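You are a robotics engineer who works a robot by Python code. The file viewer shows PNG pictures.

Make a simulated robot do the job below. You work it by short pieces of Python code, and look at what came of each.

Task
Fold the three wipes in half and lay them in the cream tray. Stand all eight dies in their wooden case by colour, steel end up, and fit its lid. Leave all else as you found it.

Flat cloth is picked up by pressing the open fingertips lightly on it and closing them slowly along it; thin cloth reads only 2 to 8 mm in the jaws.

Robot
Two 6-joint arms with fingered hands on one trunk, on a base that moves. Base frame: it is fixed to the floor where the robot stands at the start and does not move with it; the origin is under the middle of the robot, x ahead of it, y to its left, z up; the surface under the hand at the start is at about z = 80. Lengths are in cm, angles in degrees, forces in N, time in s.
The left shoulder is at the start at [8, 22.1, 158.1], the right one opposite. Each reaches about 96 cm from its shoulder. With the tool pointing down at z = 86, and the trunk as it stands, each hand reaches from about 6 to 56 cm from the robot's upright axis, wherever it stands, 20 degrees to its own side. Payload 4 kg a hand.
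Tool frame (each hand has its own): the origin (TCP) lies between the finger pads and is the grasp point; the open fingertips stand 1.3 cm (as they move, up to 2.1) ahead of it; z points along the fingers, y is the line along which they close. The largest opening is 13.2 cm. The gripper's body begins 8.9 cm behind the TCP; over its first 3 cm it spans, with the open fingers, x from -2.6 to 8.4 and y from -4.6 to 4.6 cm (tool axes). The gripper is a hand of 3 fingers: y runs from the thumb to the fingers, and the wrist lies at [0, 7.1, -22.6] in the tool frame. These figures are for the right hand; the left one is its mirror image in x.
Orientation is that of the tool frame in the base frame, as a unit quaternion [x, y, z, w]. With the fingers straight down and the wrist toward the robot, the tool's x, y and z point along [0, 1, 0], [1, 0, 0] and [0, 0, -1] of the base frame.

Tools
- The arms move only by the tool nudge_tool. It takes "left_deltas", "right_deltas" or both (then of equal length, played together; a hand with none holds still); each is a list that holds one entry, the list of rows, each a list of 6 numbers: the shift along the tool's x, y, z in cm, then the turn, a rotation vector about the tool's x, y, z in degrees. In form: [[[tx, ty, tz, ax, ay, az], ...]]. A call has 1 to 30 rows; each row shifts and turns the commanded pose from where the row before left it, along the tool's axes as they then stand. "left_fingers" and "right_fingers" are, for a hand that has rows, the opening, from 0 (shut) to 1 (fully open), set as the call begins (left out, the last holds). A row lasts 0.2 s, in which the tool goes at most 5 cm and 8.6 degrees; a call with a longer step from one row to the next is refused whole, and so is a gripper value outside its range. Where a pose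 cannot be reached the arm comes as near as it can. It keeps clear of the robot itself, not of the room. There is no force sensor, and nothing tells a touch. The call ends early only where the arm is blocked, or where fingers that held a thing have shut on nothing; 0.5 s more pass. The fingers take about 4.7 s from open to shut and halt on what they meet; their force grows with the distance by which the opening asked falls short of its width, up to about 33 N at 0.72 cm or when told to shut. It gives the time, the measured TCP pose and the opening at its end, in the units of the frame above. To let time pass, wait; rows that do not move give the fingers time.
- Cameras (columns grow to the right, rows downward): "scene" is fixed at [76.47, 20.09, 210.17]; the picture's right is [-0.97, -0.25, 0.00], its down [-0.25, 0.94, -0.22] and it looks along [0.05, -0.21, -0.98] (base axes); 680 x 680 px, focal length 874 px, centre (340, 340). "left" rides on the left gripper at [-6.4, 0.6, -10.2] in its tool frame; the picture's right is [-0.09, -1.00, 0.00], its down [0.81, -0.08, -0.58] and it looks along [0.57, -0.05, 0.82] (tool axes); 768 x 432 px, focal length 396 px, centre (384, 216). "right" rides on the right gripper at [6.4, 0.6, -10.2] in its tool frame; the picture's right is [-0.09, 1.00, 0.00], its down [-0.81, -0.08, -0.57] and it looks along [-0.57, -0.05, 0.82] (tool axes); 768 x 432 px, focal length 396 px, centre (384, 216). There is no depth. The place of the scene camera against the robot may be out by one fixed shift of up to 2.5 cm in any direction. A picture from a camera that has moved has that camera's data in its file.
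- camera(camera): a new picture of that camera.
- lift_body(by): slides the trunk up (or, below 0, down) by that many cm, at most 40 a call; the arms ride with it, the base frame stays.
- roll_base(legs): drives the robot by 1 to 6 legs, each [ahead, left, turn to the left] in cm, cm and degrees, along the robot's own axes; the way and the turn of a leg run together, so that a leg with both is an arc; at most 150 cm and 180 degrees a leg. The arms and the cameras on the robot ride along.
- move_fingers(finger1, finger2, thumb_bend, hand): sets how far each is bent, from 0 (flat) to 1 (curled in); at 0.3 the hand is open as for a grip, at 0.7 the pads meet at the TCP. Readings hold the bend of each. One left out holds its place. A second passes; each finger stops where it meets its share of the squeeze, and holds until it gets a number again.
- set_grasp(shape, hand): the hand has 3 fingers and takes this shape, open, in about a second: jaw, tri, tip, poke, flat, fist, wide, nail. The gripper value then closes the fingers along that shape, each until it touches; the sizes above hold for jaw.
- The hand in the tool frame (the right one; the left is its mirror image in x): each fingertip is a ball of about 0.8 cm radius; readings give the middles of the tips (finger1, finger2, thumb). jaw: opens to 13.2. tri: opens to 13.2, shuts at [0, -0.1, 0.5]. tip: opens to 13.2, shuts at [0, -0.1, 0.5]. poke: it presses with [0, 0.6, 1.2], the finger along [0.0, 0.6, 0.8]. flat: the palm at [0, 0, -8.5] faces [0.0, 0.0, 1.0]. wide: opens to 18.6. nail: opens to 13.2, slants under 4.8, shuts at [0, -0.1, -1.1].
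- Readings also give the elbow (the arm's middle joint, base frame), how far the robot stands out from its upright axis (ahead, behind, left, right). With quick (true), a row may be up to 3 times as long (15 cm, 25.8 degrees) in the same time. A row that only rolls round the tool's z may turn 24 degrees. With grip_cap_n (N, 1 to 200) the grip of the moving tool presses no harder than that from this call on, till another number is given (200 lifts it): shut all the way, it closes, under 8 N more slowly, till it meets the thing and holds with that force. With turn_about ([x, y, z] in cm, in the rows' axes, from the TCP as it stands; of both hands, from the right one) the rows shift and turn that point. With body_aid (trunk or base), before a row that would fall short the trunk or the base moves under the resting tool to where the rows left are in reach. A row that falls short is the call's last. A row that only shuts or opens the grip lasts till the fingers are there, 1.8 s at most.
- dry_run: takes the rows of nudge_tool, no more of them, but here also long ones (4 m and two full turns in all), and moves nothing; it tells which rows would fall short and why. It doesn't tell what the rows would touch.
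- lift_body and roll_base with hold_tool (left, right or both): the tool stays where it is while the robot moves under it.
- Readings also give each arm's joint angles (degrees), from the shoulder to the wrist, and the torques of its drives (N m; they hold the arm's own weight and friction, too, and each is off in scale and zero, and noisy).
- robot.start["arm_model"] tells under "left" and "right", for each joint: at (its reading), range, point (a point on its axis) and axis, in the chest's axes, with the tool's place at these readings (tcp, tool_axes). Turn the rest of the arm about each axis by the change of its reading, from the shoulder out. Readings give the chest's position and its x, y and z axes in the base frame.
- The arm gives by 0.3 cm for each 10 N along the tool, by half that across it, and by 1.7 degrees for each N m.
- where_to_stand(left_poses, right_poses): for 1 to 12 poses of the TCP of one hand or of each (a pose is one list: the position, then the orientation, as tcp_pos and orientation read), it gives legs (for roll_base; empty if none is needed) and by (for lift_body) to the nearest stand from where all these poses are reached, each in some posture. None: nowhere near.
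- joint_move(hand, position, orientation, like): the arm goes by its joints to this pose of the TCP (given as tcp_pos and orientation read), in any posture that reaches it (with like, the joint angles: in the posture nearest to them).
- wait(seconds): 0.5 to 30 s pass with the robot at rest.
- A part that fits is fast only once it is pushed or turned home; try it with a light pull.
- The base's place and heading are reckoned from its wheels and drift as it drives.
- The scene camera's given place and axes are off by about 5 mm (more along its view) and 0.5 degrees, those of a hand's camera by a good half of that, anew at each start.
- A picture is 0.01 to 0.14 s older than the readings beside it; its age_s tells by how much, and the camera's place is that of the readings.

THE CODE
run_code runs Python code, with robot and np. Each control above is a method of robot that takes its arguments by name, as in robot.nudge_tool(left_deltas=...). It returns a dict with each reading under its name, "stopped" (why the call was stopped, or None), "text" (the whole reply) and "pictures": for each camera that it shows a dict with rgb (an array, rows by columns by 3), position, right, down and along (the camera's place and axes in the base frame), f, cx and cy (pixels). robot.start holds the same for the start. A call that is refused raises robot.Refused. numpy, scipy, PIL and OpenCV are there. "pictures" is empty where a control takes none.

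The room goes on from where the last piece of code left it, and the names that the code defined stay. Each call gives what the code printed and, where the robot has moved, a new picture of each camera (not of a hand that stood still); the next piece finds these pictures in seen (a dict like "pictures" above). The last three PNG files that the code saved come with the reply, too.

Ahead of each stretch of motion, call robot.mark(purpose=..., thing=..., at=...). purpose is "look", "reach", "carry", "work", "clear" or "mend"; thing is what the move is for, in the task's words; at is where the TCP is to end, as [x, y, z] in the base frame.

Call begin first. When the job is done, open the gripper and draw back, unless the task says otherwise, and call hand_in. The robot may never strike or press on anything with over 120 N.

Request:
begin()

```text
The code runs in /workdir/runs/start0.
time: 0.0
left_tcp_pos: [65.05, 20.75, 101.5]
left_orientation: [0.707, 0.707, 0.0, 0.0]
left_gripper_width: 13.18
left_shape: jaw
left_bend: [0.3, 0.3, 0.3]
left_fingertips: [[-1.13, 7.43, 0.5], [1.17, 7.45, 0.54], [-0.07, -7.48, 0.37]]
left_joint angles: [-1.2, 54.8, 0.0, 15.3, 0.8, -109.9, 1.1]
left_joint torques: [1.39, 28.74, 0.1, 3.31, 0.25, -0.71, -0.02]
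left_elbow: [40.8, 21.4, 139.5]
right_tcp_pos: [56.59, -30.74, 94.14]
right_orientation: [0.707, 0.707, 0.001, 0.001]
right_gripper_width: 13.18
right_shape: jaw
right_bend: [0.3, 0.3, 0.3]
right_fingertips: [[1.16, 7.38, 0.56], [-1.2, 7.36, 0.5], [-0.02, -7.49, 0.3]]
right_joint angles: [8.9, 32.8, 0.0, 43.8, -6.3, -115.8, -9.6]
right_joint torques: [1.27, 16.27, -0.74, 5.1, -0.07, -0.51, -0.08]
right_elbow: [31.2, -25.7, 128.6]
trunk travel left (down, up): [-83.3, 0.7]
robot x, y, heading: [-0.2, 0.07, -0.1]
stands out: [78.0, 29.0, 29.0, 35.0]
chest position: [0.58, -0.04, 158.07]
chest axes: [[1.0, 0.0, -0.0037], [0.0, 1.0, 0.0003], [0.0037, -0.0003, 1.0]]
at 0 s; pictures: scene, right, left
```

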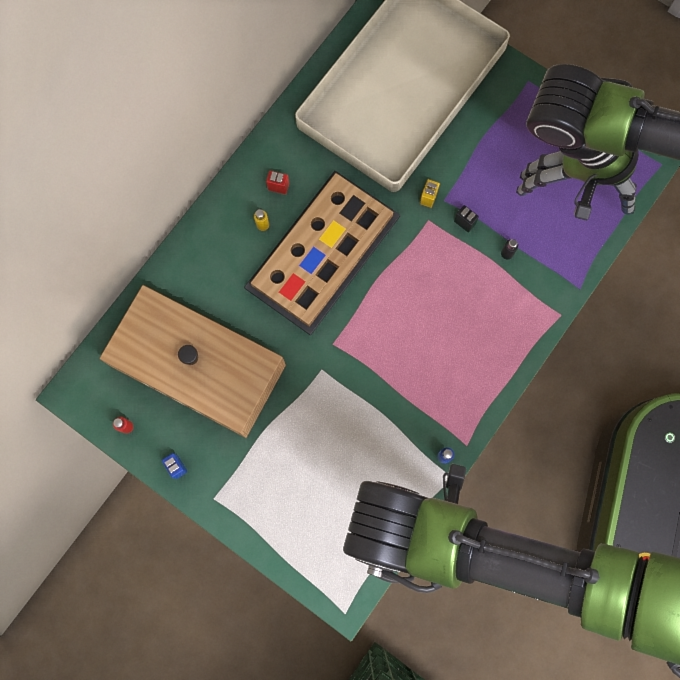

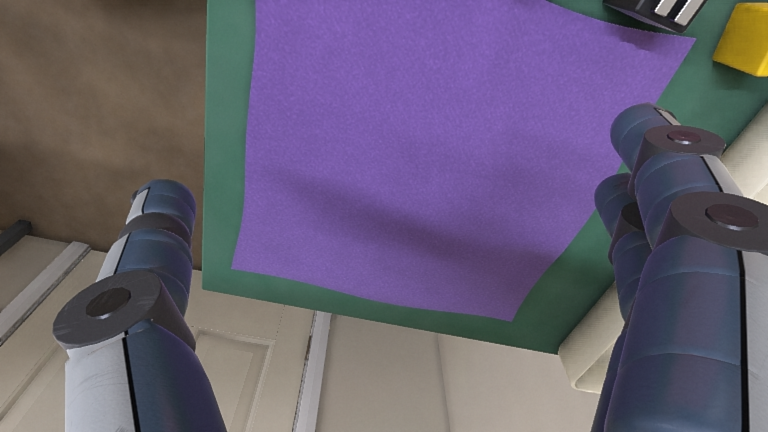

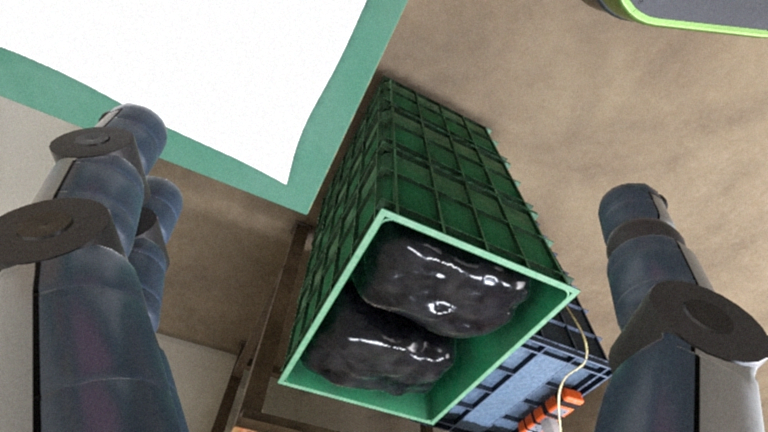

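```python
import json, os
from PIL import Image
S=robot.start
print(S.keys())
for k,v in S.items():
    if k not in ('pictures','text'): print(k, v)
for n,p in S['pictures'].items():
    print(n,{k:v for k,v in p.items() if k!='rgb'})
print(os.getcwd(), os.listdir('.'))
sc=S['pictures']['scene']
def crop(p,x0,y0,x1,y1,s,name):
    im=Image.fromarray(p['rgb'][y0:y1,x0:x1]).resize(((x1-x0)*s,(y1-y0)*s),Image.LANCZOS); im.save(name)
crop(sc,230,150,410,340,6,'a.png')
crop(sc,400,160,540,280,8,'b.png')
crop(sc,90,270,300,490,5,'c.png')
```

```text
dict_keys(['stopped', 'text', 'time', 'left_tcp_pos', 'left_orientation', 'left_gripper_width', 'left_shape', 'left_bend', 'left_fingertips', 'left_joint angles', 'left_joint torques', 'left_elbow', 'right_tcp_pos', 'right_orientation', 'right_gripper_width', 'right_shape', 'right_bend', 'right_fingertips', 'right_joint angles', 'right_joint torques', 'right_elbow', 'trunk travel left (down, up)', 'robot x, y, heading', 'stands out', 'chest position', 'chest axes', 'pictures', 'arm_model'])
stopped None
time 0.0
left_tcp_pos [65.05, 20.75, 101.5]
left_orientation [0.707, 0.707, 0.0, 0.0]
left_gripper_width 13.18
left_shape jaw
left_bend [0.3, 0.3, 0.3]
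left_fingertips [[-1.13, 7.43, 0.5], [1.17, 7.45, 0.54], [-0.07, -7.48, 0.37]]
left_joint angles [-1.2, 54.8, 0.0, 15.3, 0.8, -109.9, 1.1]
left_joint torques [1.39, 28.74, 0.1, 3.31, 0.25, -0.71, -0.02]
left_elbow [40.8, 21.4, 139.5]
right_tcp_pos [56.59, -30.74, 94.14]
right_orientation [0.707, 0.707, 0.001, 0.001]
right_gripper_width 13.18
right_shape jaw
right_bend [0.3, 0.3, 0.3]
right_fingertips [[1.16, 7.38, 0.56], [-1.2, 7.36, 0.5], [-0.02, -7.49, 0.3]]
right_joint angles [8.9, 32.8, 0.0, 43.8, -6.3, -115.8, -9.6]
right_joint torques [1.27, 16.27, -0.74, 5.1, -0.07, -0.51, -0.08]
right_elbow [31.2, -25.7, 128.6]
trunk travel left (down, up) [-83.3, 0.7]
robot x, y, heading [-0.2, 0.07, -0.1]
stands out [78.0, 29.0, 29.0, 35.0]
chest position [0.58, -0.04, 158.07]
chest axes [[1.0, 0.0, -0.0037], [0.0, 1.0, 0.0003], [0.0037, -0.0003, 1.0]]
arm_model {'left': {'at': [-1.17, 54.76, 0.0, 15.35, 0.8, -109.91, 1.14], 'range': [[-107.0, 107.0], [-66.0, 124.0], [0.0, 0.0], [2.0, 147.0], [-164.0, 164.0], [-115.0, 115.0], [-172.0, 172.0]], 'point': [[7.38, 22.13, 10.4], [7.42, 22.12, 0.04], [16.63, 21.94, -6.42], [40.29, 21.45, -18.38], [49.32, 21.27, -25.64], [71.21, 20.82, -33.47], [66.75, 20.82, -38.87]], 'axis': [[-0.0037, 0.0003, 1.0], [-0.0204, -0.9998, 0.0002], [0.0, 0.0, 0.0], [-0.0204, -0.9998, 0.0002], [-0.9414, 0.0193, 0.3368], [-0.0157, -0.9998, 0.0133], [0.6375, 0.0002, 0.7705]], 'slides': [False, False, False, False, False, False, False], 'tcp': [64.3, 20.81, -56.08], 'tool_axes': [[0.0003, 1.0, -0.0006], [1.0, -0.0003, 0.0069], [0.0069, -0.0006, -1.0]]}, 'right': {'at': [8.89, 32.79, 0.0, 43.75, -6.3, -115.81, -9.64], 'range': [[-107.0, 107.0], [-66.0, 124.0], [0.0, 0.0], [2.0, 147.0], [-164.0, 164.0], [-115.0, 115.0], [-172.0, 172.0]], 'point': [[7.38, -22.04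, 10.41], [7.42, -22.04, 0.05], [13.47, -22.99, -9.39], [30.74, -25.68, -29.33], [40.41, -27.19, -35.53], [62.78, -30.69, -40.86], [58.32, -30.69, -46.26]], 'axis': [[0.0037, -0.0003, -1.0], [-0.1546, -0.988, -0.0003], [0.0, 0.0, 0.0], [-0.1546, -0.988, -0.0003], [0.9617, -0.1504, -0.2291], [-0.1289, -0.9859, 0.1064], [-0.6364, -0.0001, -0.7714]], 'slides': [False, False, False, False, False, False, False], 'tcp': [55.89, -30.69, -63.48], 'tool_axes': [[-0.0003, 1.0, 0.0002], [1.0, 0.0003, 0.0083], [0.0083, 0.0002, -1.0]]}}
scene {'position': array([ 76.47,  20.09, 210.17]), 'right': array([-0.967 , -0.2548,  0.    ]), 'down': array([-0.2489,  0.9443, -0.2153]), 'along': array([ 0.0549, -0.2082, -0.9765]), 'f': 873.6, 'cx': 340.0, 'cy': 340.0, 'age_s': 0.086}
right {'position': array([ 57.18, -24.48, 104.26]), 'right': array([ 0.9958, -0.0916,  0.0011]), 'down': array([-0.0757, -0.8158,  0.5734]), 'along': array([-0.0516, -0.571 , -0.8193]), 'f': 395.8, 'cx': 384.0, 'cy': 216.0, 'age_s': 0.029}
left {'position': array([ 65.63,  14.32, 111.72]), 'right': array([-0.9956, -0.0934, -0.    ]), 'down': array([-0.0764,  0.8138,  0.5761]), 'along': array([-0.0538,  0.5736, -0.8174]), 'f': 395.8, 'cx': 384.0, 'cy': 216.0, 'age_s': 0.028}
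/workdir/runs/start0 ['now.json', '.link', '.new', '.mark', '.shown', 'printed.txt', 'pics']
at 0 s; pictures: a.png, b.png, c.png
```

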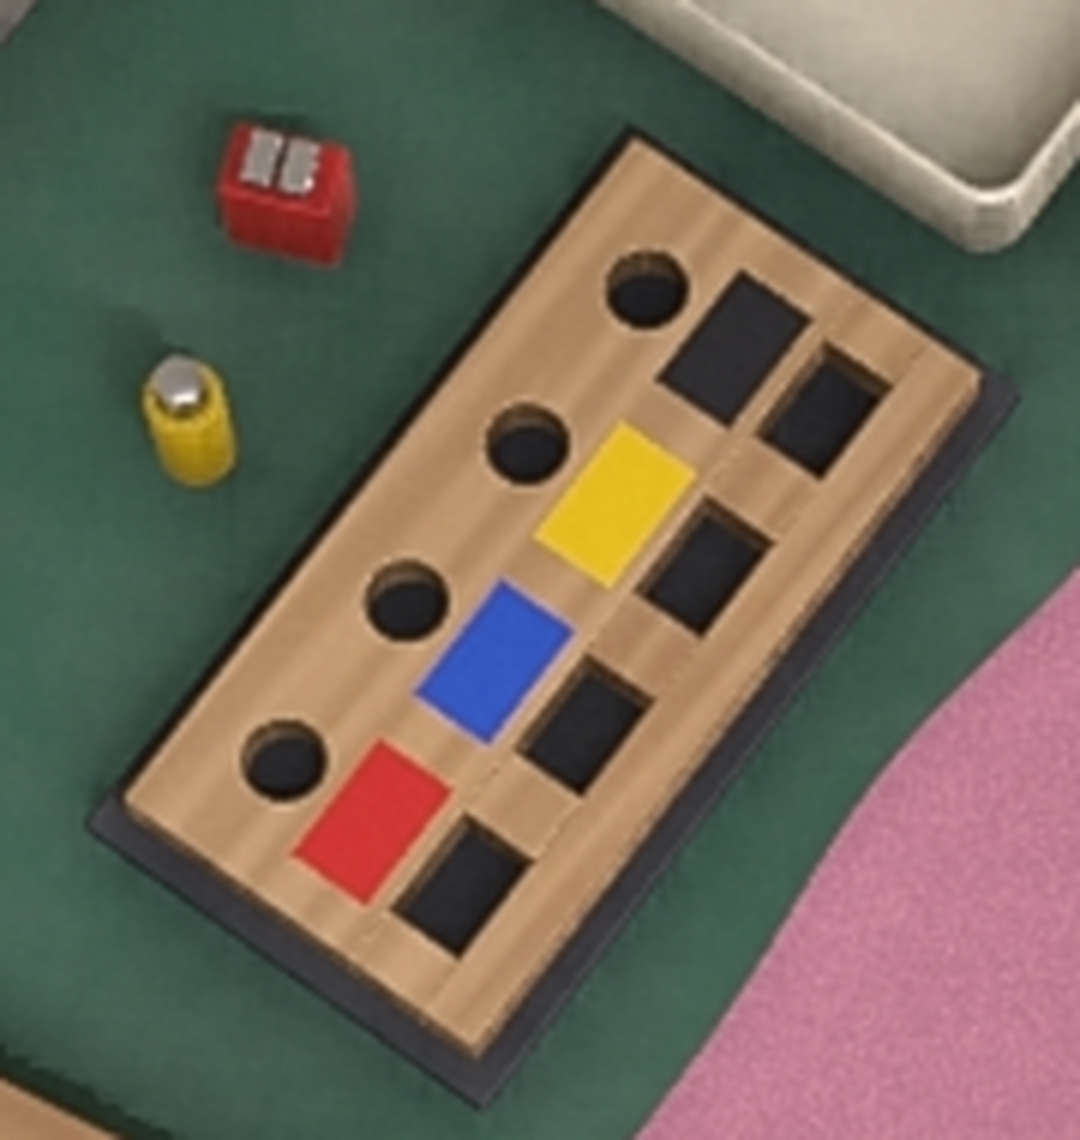

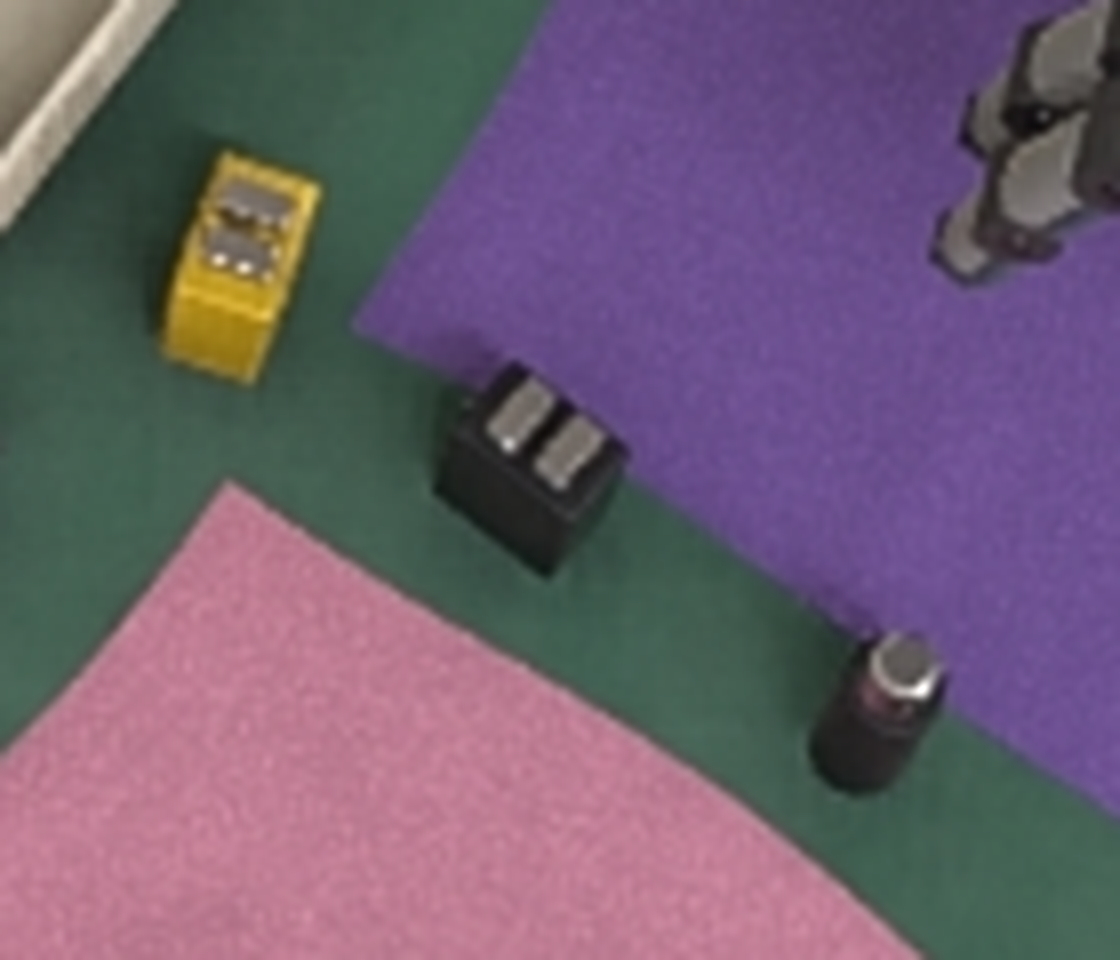

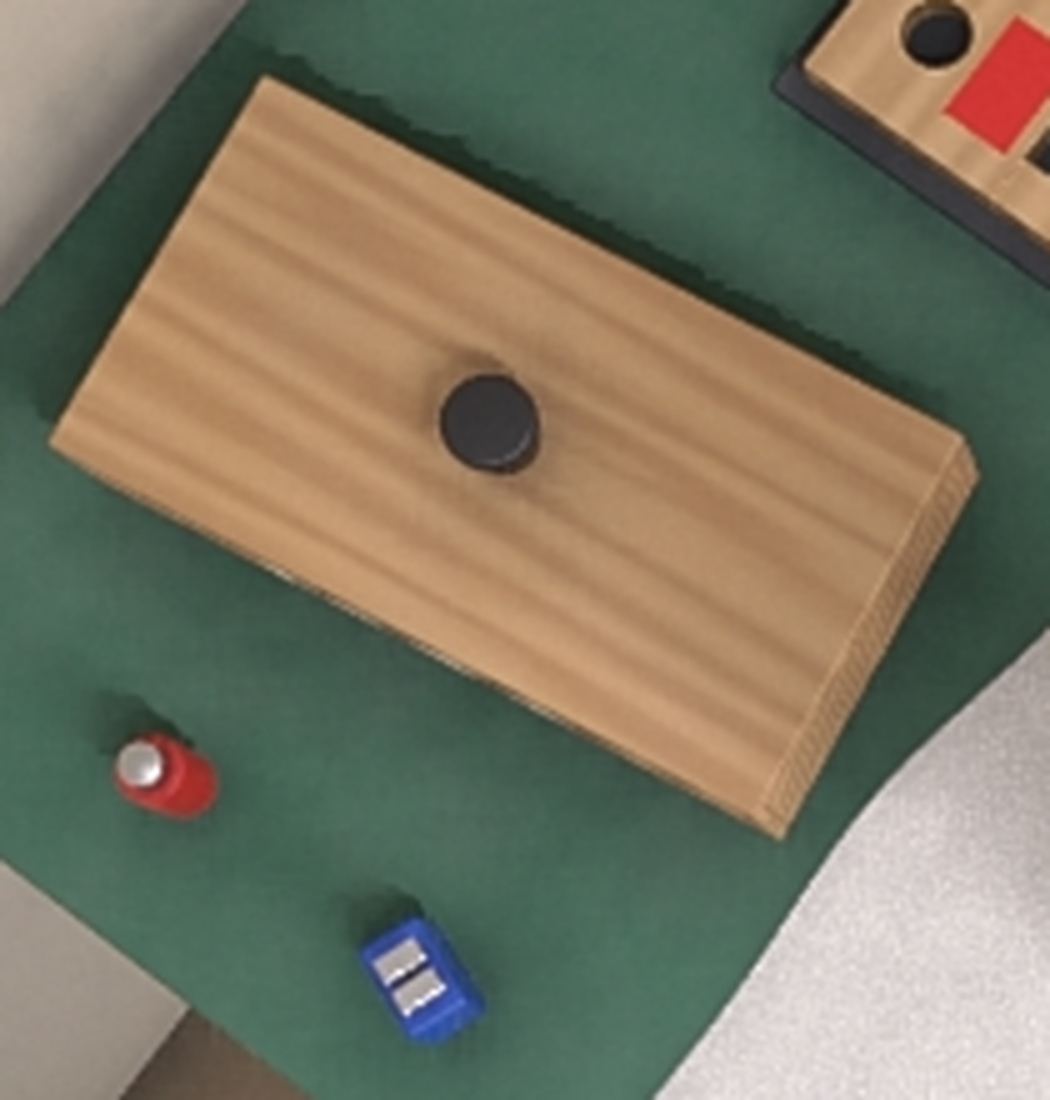

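```python
import cv2
from scipy.spatial.transform import Rotation as Rot
np.set_printoptions(precision=2,suppress=True,linewidth=160)
def ray(p,u,v):
    d=p['along']+p['right']*(u-p['cx'])/p['f']+p['down']*(v-p['cy'])/p['f']
    return np.array(p['position'],float),d/np.linalg.norm(d)
def onz(p,u,v,z):
    o,d=ray(p,u,v); return o+d*(z-o[2])/d[2]
def proj(p,X):
    X=np.asarray(X,float)-p['position']
    zz=X@p['along']
    return np.stack([p['cx']+p['f']*(X@p['right'])/zz,p['cy']+p['f']*(X@p['down'])/zz],-1)
def tri(obs):
    A=np.zeros((3,3));b=np.zeros(3);rs=[]
    for p,u,v in obs:
        o,d=ray(p,u,v);M=np.eye(3)-np.outer(d,d);A+=M;b+=M@o;rs.append((o,M))
    X=np.linalg.solve(A,b)
    return X,[float(np.linalg.norm(M@(X-o))) for o,M in rs]
def ortho(p,x0,x1,y0,y1,z,s,name=None,grid=10):
    # up = +x, left = +y
    xs=x1-(np.arange(int((x1-x0)*s))+.5)/s; ys=y1-(np.arange(int((y1-y0)*s))+.5)/s
    Y,X=np.meshgrid(ys,xs); P=np.stack([X,Y,np.full_like(X,z)],-1)
    uv=(proj(p,P)-0.5).astype(np.float32)
    im=cv2.remap(p['rgb'],uv[...,0],uv[...,1],cv2.INTER_CUBIC)
    im=np.ascontiguousarray(im)
    if grid:
        ov=im.copy()
        for x in np.arange(np.ceil(x0/grid)*grid,x1,grid):
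            r=int((x1-x)*s); cv2.line(ov,(0,r),(im.shape[1],r),(255,255,255),1); cv2.putText(im,f'{x:g}',(2,r-2),0,0.45,(255,255,0),1);cv2.putText(ov,f'{x:g}',(2,r-2),0,0.45,(255,255,0),1)
        for y in np.arange(np.ceil(y0/grid)*grid,y1,grid):
            c=int((y1-y)*s); cv2.line(ov,(c,0),(c,im.shape[0]),(255,255,255),1); cv2.putText(im,f'{y:g}',(c+2,12),0,0.45,(255,255,0),1);cv2.putText(ov,f'{y:g}',(c+2,12),0,0.45,(255,255,0),1)
        im=cv2.addWeighted(im,0.75,ov,0.25,0)
    if name: Image.fromarray(im).save(name)
    return im
ortho(sc,20,135,-65,55,80,9,'a.png')
R0=S['pictures']['right'];L0=S['pictures']['left']
ortho(R0,35,85,-65,-10,80,16,'b.png',5)
ortho(L0,55,105,5,55,80,16,'c.png',5)
print('purple corner near yellow',tri([(sc,444,200.5),(R0,696,38)]))
print('purple corner far',tri([(sc,529,82),(R0,513,321)]))
print('white corner',tri([(sc,346,613),(L0,287,184)]))
print('table corner',tri([(sc,353,641),(L0,308,214)]))
for nm,uv in dict(t1=(36,399),t2=(353,641),t3=(680,165),t4=(356,0),t5=(511,44)).items(): print(nm,onz(sc,*uv,80))
```

```text
purple corner near yellow (array([ 73.45, -31.41,  82.26]), [1.2783757281454242, 1.2783757281454253])
purple corner far (array([ 65.92, -56.7 ,  79.11]), [1.3529858235096401, 1.3529858235096843])
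white corner (array([72.34, 30.61, 84.71]), [0.6452042118129796, 0.6452042118129823])
table corner (array([70.64, 33.82, 84.26]), [0.4300889534594562, 0.4300889534594338])
t1 [125.67  12.77  80.  ]
t2 [70.86 34.14 80.  ]
t3 [ 38.59 -49.16  80.  ]
t4 [ 96.02 -64.54  80.  ]
t5 [ 69.26 -63.18  80.  ]
at 0 s; pictures: a.png, b.png, c.png
```

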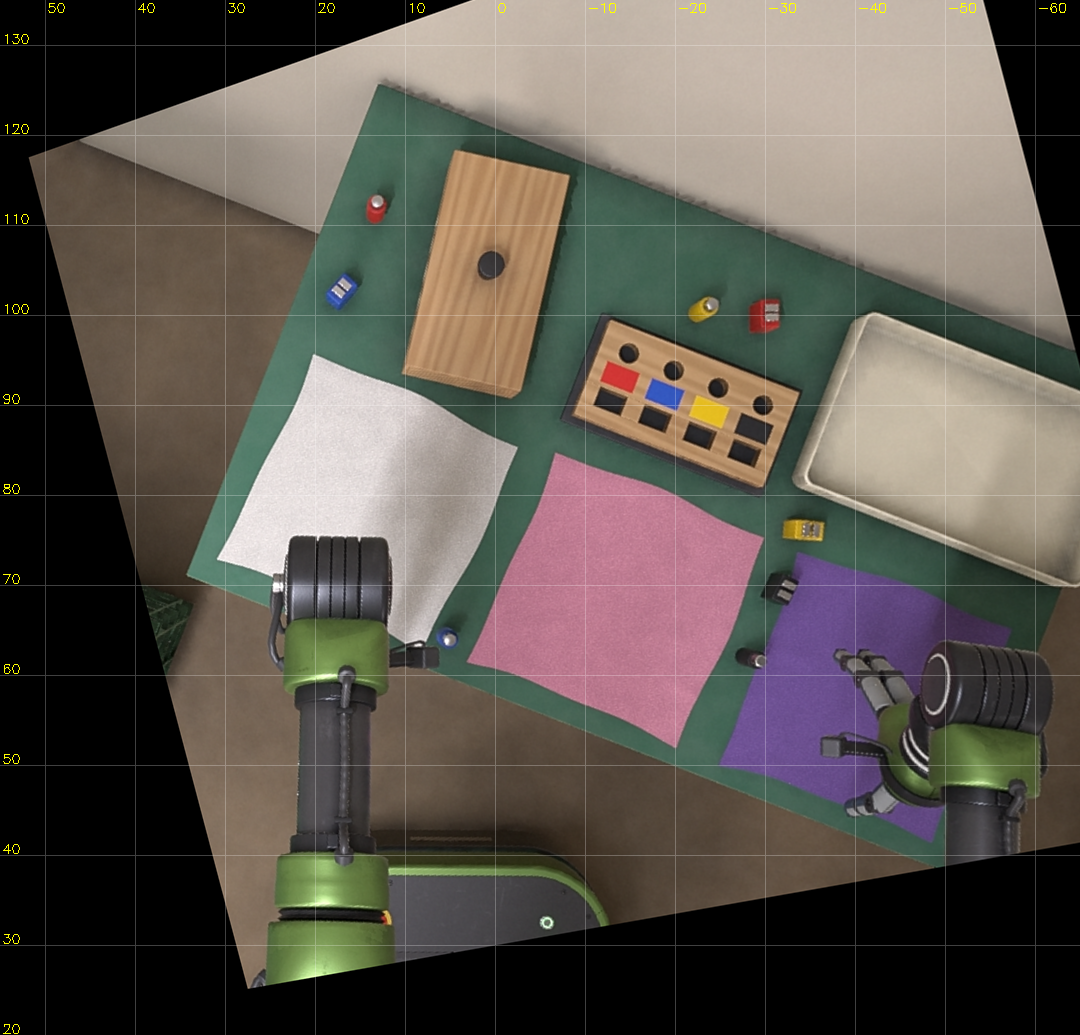

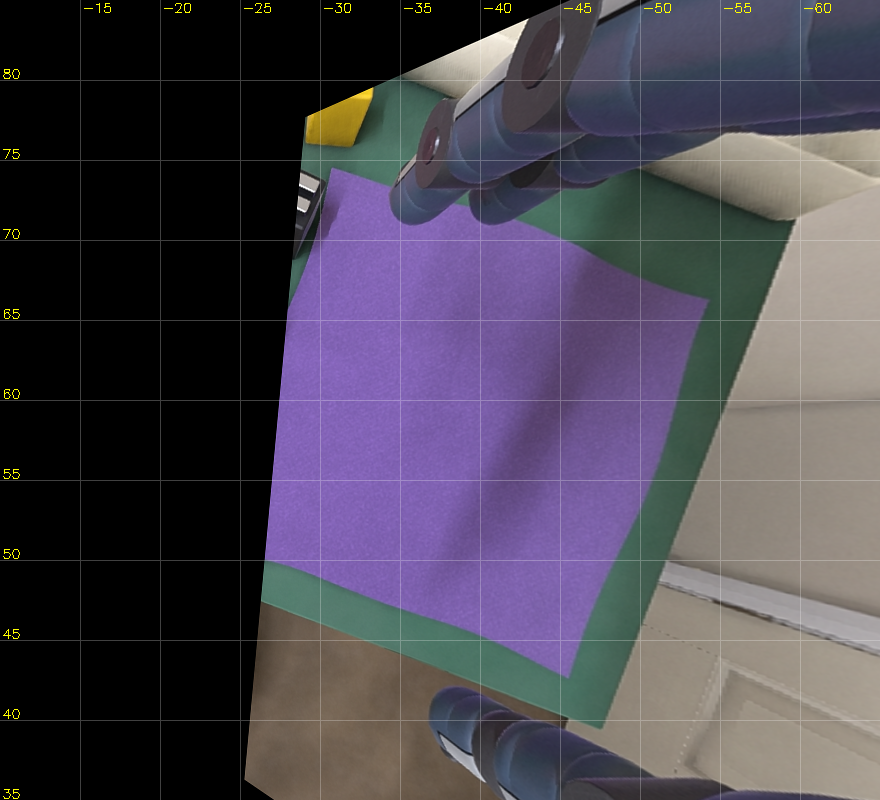

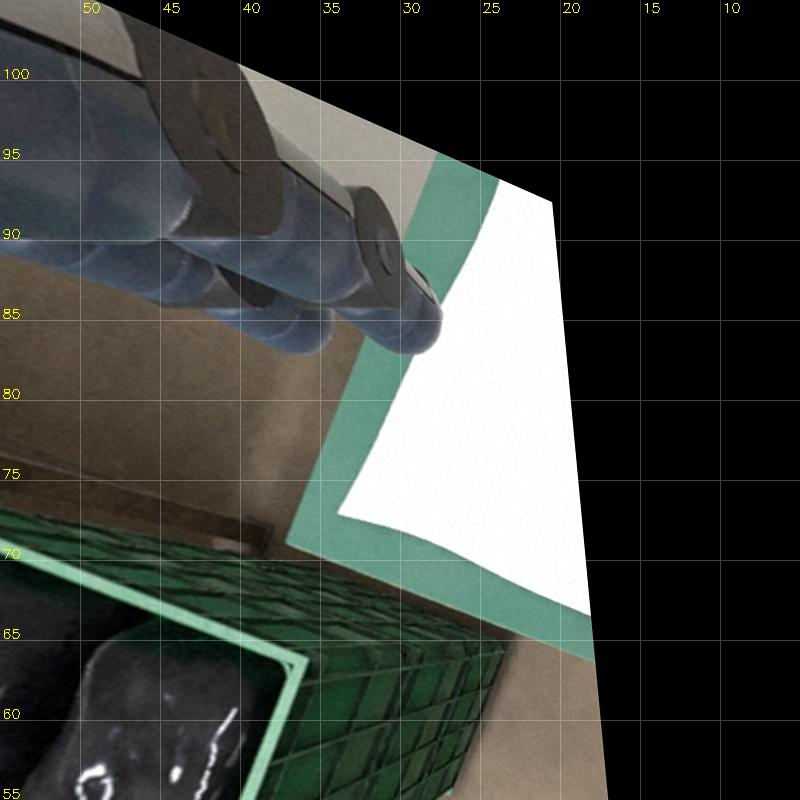

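```python
from scipy.optimize import least_squares
import copy
pairs=[((444,200.5),R0,(696,38)),((529.5,82),R0,(513,321)),((346,613),L0,(287,184)),((353,641),L0,(308,214)),((662,157),R0,(232,268))]
def shifted(p,d,rv=None):
    q=dict(p); q['position']=np.array(p['position'])+d
    if rv is not None:
        Rr=Rot.from_rotvec(np.radians(rv)).as_matrix()
        for k in('right','down','along'): q[k]=Rr@p[k]
    return q
def res(x):
    q=shifted(sc,x[:3]); r=[]
    for a,P,b in pairs[:4]:
        r+=list((onz(q,*a,x[3])-onz(P,*b,x[3]))[:2])
    return r+[0.1*x[2]]
o=least_squares(res,[0,0,0,80]);print(o.x,np.array(o.fun))
SH=o.x[:3].copy(); ZT=o.x[3]
sc1=shifted(sc,SH)
a=onz(L0,308,214,80);b=onz(R0,203,289,80);print(a,b)
TH=np.degrees(np.arctan2(*(a-b)[[1,0]]))-90;print('heading',TH)
RT=Rot.from_euler('z',TH,degrees=True).as_matrix()
def T(X): return np.asarray(X,float)@RT      # base->table axes
def B(U): return np.asarray(U,float)@RT.T
def camT(p):
    q=dict(p)
    for k in('position','right','down','along'): q[k]=T(p[k])
    return q
ortho(camT(sc1),45,120,-40,70,80,10,'a.png',5)
print('crate bottom',T(onz(L0,389,77,0)),T(onz(L0,491,131,0)))
for z in(50,60,65,70):print('crate top',z,T(onz(L0,384,210,z)),T(onz(L0,578,291,z)))
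print('base front',[ (z,onz(sc1,592,545,z),onz(sc1,640,402,z)) for z in(20,30)])
AM=S['arm_model']
def fk(h,q):
    m=AM[h];Rm=np.eye(3);t=np.zeros(3);pts=[]
    for i in range(7):
        p=np.array(m['point'][i]);pts.append(Rm@p+t)
        if i==2: continue
        a=np.array(m['axis'][i]);Ri=Rot.from_rotvec(a/np.linalg.norm(a)*np.radians(q[i]-m['at'][i])).as_matrix()
        t=t+Rm@(p-Ri@p);Rm=Rm@Ri
    return Rm@np.array(m['tcp'])+t,Rm@np.array(m['tool_axes']).T,pts
IDX=[0,1,3,4,5,6]
def ik(h,P,Rm,q0):
    m=AM[h];lo=np.array([m['range'][i][0] for i in IDX],float);hi=np.array([m['range'][i][1] for i in IDX],float)
    def f(x):
        q=np.zeros(7);q[IDX]=x;p,Rr,_=fk(h,q)
        return np.r_[p-P,20*Rot.from_matrix(Rr@Rm.T).as_rotvec()]
    o=least_squares(f,np.clip(np.array(q0,float)[IDX],lo+.01,hi-.01),bounds=(lo,hi),xtol=1e-5,ftol=1e-6)
    q=np.zeros(7);q[IDX]=o.x
    return q,np.linalg.norm(o.fun)
RD=np.array([[0,1,0],[1,0,0],[0,0,-1.]]).T
def ori(yaw=0,tilt=0,roll=0):
    # in table/robot axes: yaw about z, then tilt (fingers forward +) about v, roll about u
    return (Rot.from_euler('x',roll,degrees=True)*Rot.from_euler('y',-tilt,degrees=True)*Rot.from_euler('z',yaw,degrees=True)).as_matrix()@RD
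for zc in (158,145,135,125):
  for yaw,tilt in((0,0),(0,15),(0,30),(-90,0),(-180,0)):
    s=''
    for x in(35,45,55,65,70,75,80,85):
        q,e=ik('right',np.array([x,-10,81-zc]),ori(yaw,tilt),[0,40,0,30,0 if yaw==0 else 30,-90,yaw*-0.8*0])
        if e>0.05:
            for sg in(1,-1):
                q2,e2=ik('right',np.array([x,-10,81-zc]),ori(yaw,tilt),[0,40,0,30,0,-50,sg*150])
                if e2<e:q,e=q2,e2
        s+=f' {x}:'+('ok(%d,%d,%d)'%tuple(q[4:]) if e<0.05 else '--')
    print(zc,yaw,tilt,s)
```

```text
[ 0.09  2.47 -1.72 81.09] [ 0.09  0.36 -0.76 -0.22  0.36 -0.18  0.3   0.05 -0.17]
[70.96 37.03 80.  ] [ 39.48 -47.57  80.  ]
heading -20.407341286496177
crate bottom [41.51 64.23  0.  ] [ 6.95 65.18  0.  ]
crate top 50 [38.21 74.23 50.  ] [-9.64 75.11 50.  ]
crate top 60 [41.18 68.09 60.  ] [ 1.08 68.82 60.  ]
crate top 65 [42.66 65.02 65.  ] [ 6.44 65.68 65.  ]
crate top 70 [44.14 61.94 70.  ] [11.8  62.53 70.  ]
base front [(20, array([24.73, 11.53, 20.  ]), array([ 20.54, -20.89,  20.  ])), (30, array([27.48, 12.12, 30.  ]), array([ 23.51, -18.59,  30.  ]))]
158 0 0  35:ok(12,-103,18) 45:ok(9,-93,12) 55:-- 65:-- 70:-- 75:-- 80:-- 85:--
158 0 15  35:ok(9,-92,21) 45:ok(7,-90,15) 55:-- 65:-- 70:-- 75:-- 80:-- 85:--
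158 0 30  35:ok(4,-76,26) 45:ok(3,-77,19) 55:ok(2,-70,14) 65:-- 70:-- 75:-- 80:-- 85:--
158 -90 0  35:ok(43,-66,82) 45:ok(44,-66,78) 55:-- 65:-- 70:-- 75:-- 80:-- 85:--
158 -180 0  35:ok(145,35,53) 45:ok(153,31,40) 55:ok(154,25,36) 65:-- 70:-- 75:-- 80:-- 85:--
145 0 0  35:-- 45:-- 55:ok(8,-114,13) 65:-- 70:-- 75:-- 80:-- 85:--
145 0 15  35:ok(10,-114,25) 45:ok(8,-114,19) 55:ok(6,-109,14) 65:-- 70:-- 75:-- 80:-- 85:--
145 0 30  35:ok(4,-97,28) 45:ok(3,-100,20) 55:ok(2,-98,16) 65:ok(2,-90,12) 70:ok(2,-78,11) 75:-- 80:-- 85:--
145 -90 0  35:ok(39,-82,97) 45:ok(39,-84,95) 55:ok(40,-82,91) 65:ok(42,-72,80) 70:-- 75:-- 80:-- 85:--
145 -180 0  35:ok(-23,-54,-141) 45:ok(-17,-53,-152) 55:ok(-13,-50,-158) 65:ok(-12,-43,-160) 70:ok(-13,-34,-159) 75:-- 80:-- 85:--
135 0 0  35:-- 45:-- 55:-- 65:-- 70:-- 75:-- 80:-- 85:--
135 0 15  35:-- 45:-- 55:-- 65:-- 70:ok(4,-103,10) 75:-- 80:-- 85:--
135 0 30  35:ok(5,-114,30) 45:-- 55:ok(3,-114,16) 65:ok(2,-108,13) 70:ok(2,-102,12) 75:ok(1,-91,10) 80:-- 85:--
135 -90 0  35:ok(39,-95,108) 45:ok(40,-97,106) 55:ok(40,-95,102) 65:ok(39,-89,95) 70:ok(40,-82,89) 75:-- 80:-- 85:--
135 -180 0  35:ok(-20,-69,-148) 45:ok(-14,-69,-157) 55:ok(-11,-66,-162) 65:ok(-9,-60,-164) 70:ok(-9,-55,-165) 75:ok(-9,-47,-164) 80:-- 85:--
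125 0 0  35:-- 45:-- 55:-- 65:-- 70:-- 75:-- 80:-- 85:--
125 0 15  35:-- 45:-- 55:-- 65:-- 70:-- 75:-- 80:-- 85:--
125 0 30  35:-- 45:-- 55:-- 65:-- 70:-- 75:ok(2,-110,11) 80:ok(1,-96,10) 85:--
125 -90 0  35:ok(42,-109,120) 45:ok(42,-110,117) 55:ok(42,-107,112) 65:ok(40,-101,105) 70:ok(40,-95,100) 75:ok(39,-86,92) 80:-- 85:--
125 -180 0  35:ok(-18,-87,-154) 45:ok(-13,-86,-162) 55:ok(-10,-82,-165) 65:ok(-8,-75,-167) 70:ok(-8,-70,-167) 75:ok(-7,-64,-167) 80:ok(-8,-53,-167) 85:--
at 0 s; pictures: a.png
```

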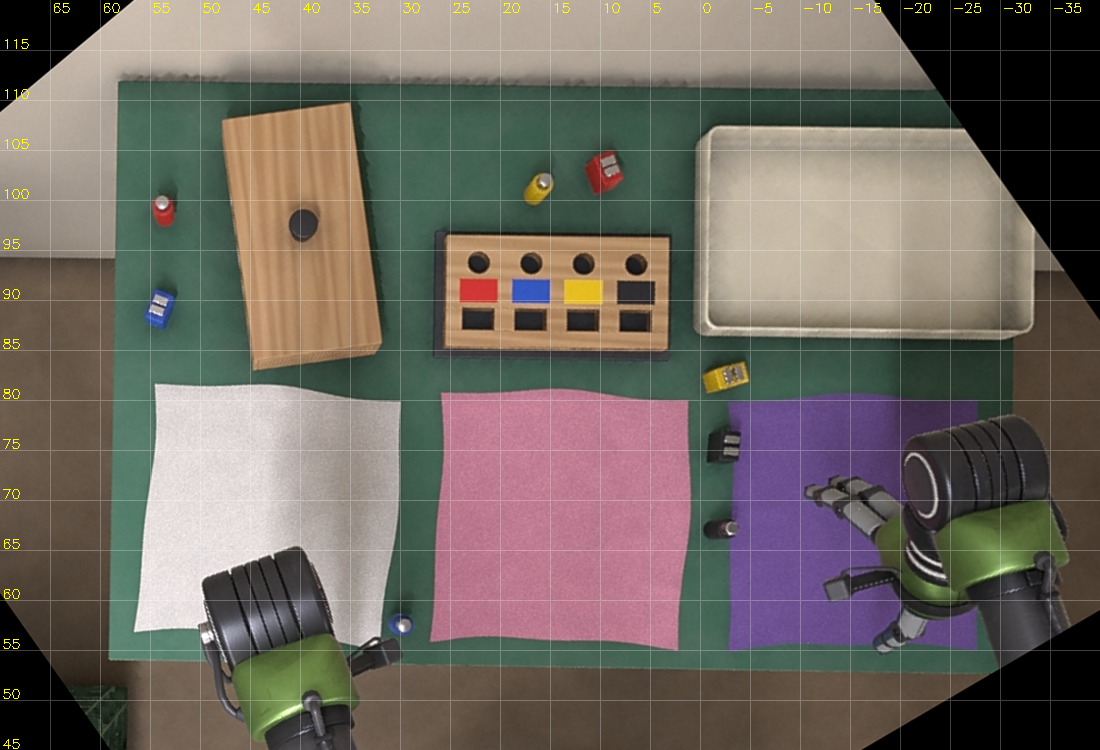

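```python
print('right floor edge',[T(onz(R0,u,v,0)) for u,v in((0,228),(100,252),(200,272),(20,225))])
print('table front',T(a),T(b))
st={'r':S}
def upd(r):
    st['r']=r
    if r.get('stopped'): print('STOPPED:',r['stopped'])
    return r
def pose(h,r=None):
    r=r or st['r']
    return T(r[h+'_tcp_pos']),RT.T@Rot.from_quat(r[h+'_orientation']).as_matrix()
def baseT(r=None):
    r=r or st['r'];x,y,hd=r['robot x, y, heading'];u=T([x,y,0]);return np.array([u[0],u[1],hd-TH])
def ypr(Rm):
    e=Rot.from_matrix(Rm@RD.T).as_euler('XYZ',degrees=True);return np.array([e[2],-e[1],e[0]])
def show(hs=('left','right')):
    r=st['r'];print('t',r['time'],'base',baseT(),'chest z',r['chest position'][2],'out',r['stands out'])
    for h in hs:
        p,Rm=pose(h);print(h,p,'yaw/tilt/roll',ypr(Rm),'w',r[h+'_gripper_width'],'q',r[h+'_joint angles'],'\n    tips',r[h+'_fingertips'],'bend',r[h+'_bend'],'tq',r[h+'_joint torques'])
def ikT(h,P,Rm,base,zc,q0):
    Rb=Rot.from_euler('z',base[2],degrees=True).as_matrix()
    return ik(h,Rb.T@(np.array(P)-np.array([base[0],base[1],zc]))-np.array([0.9,0,-0.3]),Rb.T@Rm,q0)
def chk(h,lst,base,zc,q0=None):
    q=q0 if q0 is not None else [0,40,0,60,0,-60,-150 if h=='right' else -150]
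    for P,o in lst:
        best=None
        for qq in (q,[0,40,0,60,0,-60,150],[0,40,0,60,0,-60,-150],[0,40,0,60,0,-60,0]):
            q1,e=ikT(h,P,ori(*o),base,zc,qq)
            if best is None or e<best[1]-0.01:best=(q1,e)
            if e<0.02:break
        q=best[0];el=fk(h,q)[2][3]
        print(h,P,o,'err %.2f'%best[1],np.round(q),'elbow',np.round(el+[base[0],base[1],zc]))
for zc in(138,):
    chk('right',[((68,-24.5,81),(180,0,0)),((68,-24.5,101),(180,0,0)),((103,-24,101),(180,10,0)),((103,-24,93),(180,15,0)),((96,-24,88),(180,25,0)),((90,-24,84),(180,30,0)),((90,-24,84),(180,40,0)),((84,-24,97),(180,20,0))],(22,-15,0),zc)
    chk('left',[((68,-6.5,81),(180,0,0)),((68,-6.5,101),(180,0,0)),((103,-6,101),(180,10,0)),((103,-6,93),(180,15,0)),((96,-6,88),(180,25,0)),((90,-6,84),(180,30,0))],(22,-15,0),zc)
    chk('left',[((68,52.5,81),(180,0,0)),((68,52.5,81),(-172,0,0)),((68,52.5,101),(-172,0,0))],(22,31,0),zc)
    chk('right',[((68,34.5,81),(180,0,0)),((68,34.5,101),(180,0,0))],(22,31,0),zc)
```

```text
right floor edge [array([ -39.05, -110.87,    0.  ]), array([  -8.8 , -113.34,    0.  ]), array([  24.33, -114.03,    0.  ]), array([ -32.42, -107.81,    0.  ])]
table front [53.59 59.45 80.  ] [ 53.59 -30.82  80.  ]
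right (68, -24.5, 81) (180, 0, 0) err 0.00 [ -22.   -8.    0.  110.  -16.  -65. -156.] elbow [ 28. -38. 100.]
right (68, -24.5, 101) (180, 0, 0) err 0.00 [ -22.    5.    0.  132.  -14. -100. -165.] elbow [ 36. -34. 101.]
right (103, -24, 101) (180, 10, 0) err 0.00 [ -12.   46.    0.   63.  -10.  -60. -167.] elbow [ 58. -31. 115.]
right (103, -24, 93) (180, 15, 0) err 0.00 [ -12.   40.    0.   59.  -14.  -45. -163.] elbow [ 56. -31. 112.]
right (96, -24, 88) (180, 25, 0) err 0.00 [ -15.   21.    0.   77.  -23.  -37. -155.] elbow [ 46. -33. 104.]
right (90, -24, 84) (180, 30, 0) err 0.00 [ -17.    9.    0.   85.  -34.  -29. -143.] elbow [ 39. -34. 102.]
right (90, -24, 84) (180, 40, 0) err 0.00 [ -18.    6.    0.   83.  -62.  -20. -116.] elbow [ 37. -35. 101.]
right (84, -24, 97) (180, 20, 0) err 0.00 [ -18.   10.    0.  111.  -18.  -63. -162.] elbow [ 39. -34. 102.]
left (68, -6.5, 81) (180, 0, 0) err 0.00 [ -24.   -7.    0.  109.  -17.  -66. -154.] elbow [ 29.   7. 100.]
left (68, -6.5, 101) (180, 0, 0) err 0.00 [ -24.    6.    0.  132.  -15. -100. -164.] elbow [ 36.   4. 101.]
left (103, -6, 101) (180, 10, 0) err 0.00 [ -12.   46.    0.   63.  -11.  -60. -167.] elbow [ 58.   1. 115.]
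left (103, -6, 93) (180, 15, 0) err 0.00 [ -12.   40.    0.   59.  -14.  -45. -163.] elbow [ 56.   1. 112.]
left (96, -6, 88) (180, 25, 0) err 0.00 [ -15.   21.    0.   77.  -23.  -36. -155.] elbow [ 46.   3. 104.]
left (90, -6, 84) (180, 30, 0) err 0.00 [ -17.    9.    0.   85.  -35.  -29. -143.] elbow [ 39.   4. 102.]
left (68, 52.5, 81) (180, 0, 0) err 1.41 [  -4.  -12.    0.  113.   -7.  -62. -172.] elbow [ 26.  53. 101.]
left (68, 52.5, 81) (-172, 0, 0) err 0.00 [  -3.  -11.    0.  113.   -8.  -63. -168.] elbow [ 26.  53. 101.]
left (68, 52.5, 101) (-172, 0, 0) err 0.23 [  -3.    2.    0.  136.   -7.  -99. -172.] elbow [ 35.  53. 101.]
right (68, 34.5, 81) (180, 0, 0) err 0.00 [ -40.    3.    0.   99.  -26.  -71. -138.] elbow [ 34.  12. 101.]
right (68, 34.5, 101) (180, 0, 0) err 0.00 [ -40.   14.    0.  120.  -25. -101. -152.] elbow [ 39.  17. 103.]
at 0 s; pictures: none, as the robot has not moved
```

```python
def leg_to(u,v,hd):
    b=baseT();th=np.radians(hd-b[2])
    d=Rot.from_euler('z',-b[2],degrees=True).as_matrix()[:2,:2]@np.array([u-b[0],v-b[1]])
    if abs(th)>1e-3:
        V=np.array([[np.sin(th)/th,-(1-np.cos(th))/th],[(1-np.cos(th))/th,np.sin(th)/th]]);d=np.linalg.solve(V,d)
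    return [float(d[0]),float(d[1]),float(np.degrees(th))]
def mark(purpose,thing,P): robot.mark(purpose=purpose,thing=thing,at=[float(round(x,1)) for x in B(P)])
mark('reach','purple wipe',(68,-6.5,81))
lg=leg_to(22,-15,0);print(lg)
upd(robot.roll_base(legs=[lg]));show()
```

```text
[19.321352861706828, -18.774829716698278, -20.307341286496175]
t 2.8 base [ 22.02 -14.28   0.41] chest z 157.99 out [78.0, 29.0, 29.0, 35.0]
left [ 86.86   6.73 101.51] yaw/tilt/roll [ 0.3  -0.16 -0.03] w 13.18 q [-1.2, 54.9, 0.0, 15.2, 0.8, -109.9, 1.2] 
    tips [[-1.13, 7.43, 0.5], [1.17, 7.45, 0.54], [-0.07, -7.48, 0.37]] bend [0.3, 0.3, 0.3] tq [1.48, 28.85, 0.09, 3.09, 0.27, -0.61, -0.04]
right [ 78.64 -44.79  94.2 ] yaw/tilt/roll [ 0.3 -0.  -0. ] w 13.18 q [8.9, 32.7, 0.0, 44.1, -6.3, -116.1, -9.7] 
    tips [[1.16, 7.38, 0.56], [-1.2, 7.36, 0.5], [-0.02, -7.49, 0.3]] bend [0.3, 0.3, 0.3] tq [1.01, 17.39, -0.79, 4.94, -0.12, -0.32, -0.1]
at 3 s; pictures: scene, right, left
```

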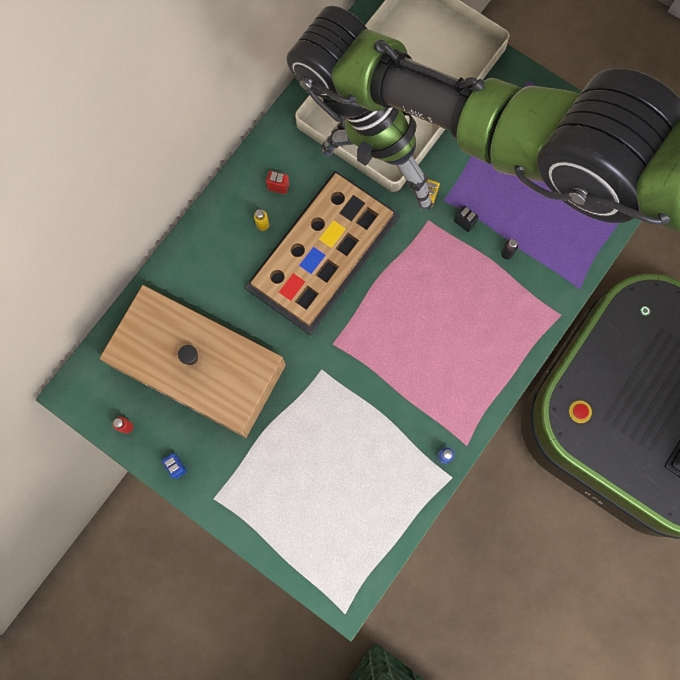

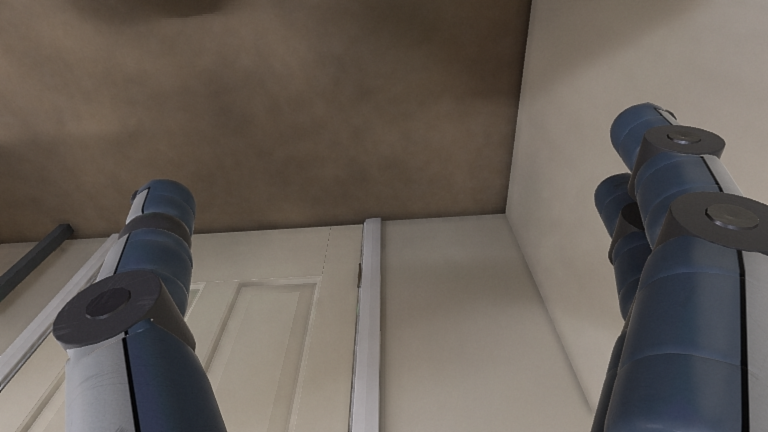

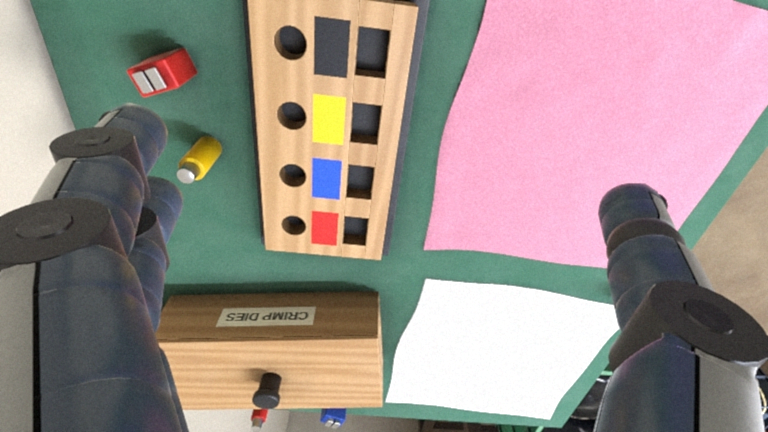

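```python
PICS={}
def keep(tag):
    PICS[tag]={k:camT(v) for k,v in seen.items()}; PICS[tag]['r']=st['r']; return PICS[tag]
P1=keep('p1'); L1=P1['left']; print({k:v for k,v in L1.items() if k!='rgb'})
def crop(p,x0,y0,x1,y1,s,name=None,tick=10,gamma=1.0):
    rgb=p['rgb']
    if gamma!=1: rgb=(255*(rgb/255.)**gamma).astype(np.uint8)
    im=np.array(Image.fromarray(rgb[y0:y1,x0:x1]).resize(((x1-x0)*s,(y1-y0)*s),Image.BICUBIC))
    if tick:
        for x in range(-(-x0//tick)*tick,x1,tick):
            cv2.line(im,((x-x0)*s,0),((x-x0)*s,6),(255,255,0),1);cv2.putText(im,str(x),((x-x0)*s-10,18),0,0.38,(255,255,0),1)
        for y in range(-(-y0//tick)*tick,y1,tick):
            cv2.line(im,(0,(y-y0)*s),(6,(y-y0)*s),(255,255,0),1);cv2.putText(im,str(y),(8,(y-y0)*s+4),0,0.38,(255,255,0),1)
    if name: Image.fromarray(im).save(name)
    return im
crop(L1,110,0,450,290,3,'a.png',20)
scT=camT(sc)
# colour patch centroids
def blob(p,seed,tol=35,win=40):
    rgb=p['rgb'].astype(float);u,v=int(seed[0]),int(seed[1]);c=np.median(rgb[v-1:v+2,u-1:u+2].reshape(-1,3),0)
    m=(np.linalg.norm(cv2.GaussianBlur(rgb,(0,0),0.6)-c,axis=2)<tol).astype(np.uint8)
    mm=np.zeros_like(m);mm[max(v-win,0):v+win,max(u-win,0):u+win]=1;m*=mm
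    n,lab=cv2.connectedComponents(m);m=lab==lab[v,u]
    ys,xs=np.nonzero(m);return xs+.5,ys+.5
def blobz(p,seed,z,tol=35,win=40):
    xs,ys=blob(p,seed,tol,win)
    d=p['along']+np.outer((xs-p['cx'])/p['f'],p['right'])+np.outer((ys-p['cy'])/p['f'],p['down'])
    t=(z-p['position'][2])/d[:,2];X=p['position']+d*t[:,None];w=t**3
    C=(X*w[:,None]).sum(0)/w.sum();return C,proj(p,C),len(xs)
for nm,s1,s2 in(('red',(292,287),(324,228)),('blue',(312,260),(326,178)),('yel',(332,234),(329,118)),('blk',(352,208),(331,46))):
    A=blobz(scT,s1,82,55);Bb=blobz(L1,s2,82,55);print(nm,A,Bb)
for nm,s1,s2 in(('pinkFL',(333,343.5),(424,250)),('whiteFR',(322.5,370),(426,279)),('whiteFL',(214,499.5),(386,402)),('whiteNL',(346,613),(550,419))):
    print(nm,onz(scT,*s1,80),onz(L1,*s2,80))
ortho(L1,50,112,0,62,80,16,'b.png',5)
ortho(camT(shifted(P1['scene'] if False else seen['scene'],SH)),45,120,-40,70,80,10,'c.png',5)
```

```text
{'position': array([ 87.49,   0.31, 111.73]), 'right': array([-1. , -0.1,  0. ]), 'down': array([-0.08,  0.81,  0.58]), 'along': array([-0.06,  0.57, -0.82]), 'f': 395.8, 'cx': 384.0, 'cy': 216.0, 'age_s': 0.043}
red (array([91.67, 19.84, 82.  ]), array([292.06, 286.96]), 364) (array([90.83, 23.17, 82.  ]), array([324.52, 228.76]), 796)
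blue (array([91.6 , 14.61, 82.  ]), array([312.39, 260.37]), 319) (array([90.73, 17.8 , 82.  ]), array([326.42, 179.38]), 1005)
yel (array([91.53,  9.38, 82.  ]), array([332.48, 234.12]), 368) (array([90.63, 12.45, 82.  ]), array([328.76, 120.41]), 1515)
blk (array([91.45,  4.15, 82.  ]), array([352.36, 208.25]), 321) (array([90.53,  7.07, 82.  ]), array([331.5 ,  48.22]), 1876)
pinkFL [81.76 23.1  80.  ] [80.69 26.48 80.  ]
whiteFR [80.69 27.36 80.  ] [79.81 30.59 80.  ]
whiteFL [82.51 52.26 80.  ] [81.7  55.76 80.  ]
whiteNL [57.51 54.16 80.  ] [56.12 58.08 80.  ]
at 3 s; pictures: a.png, b.png, c.png
```

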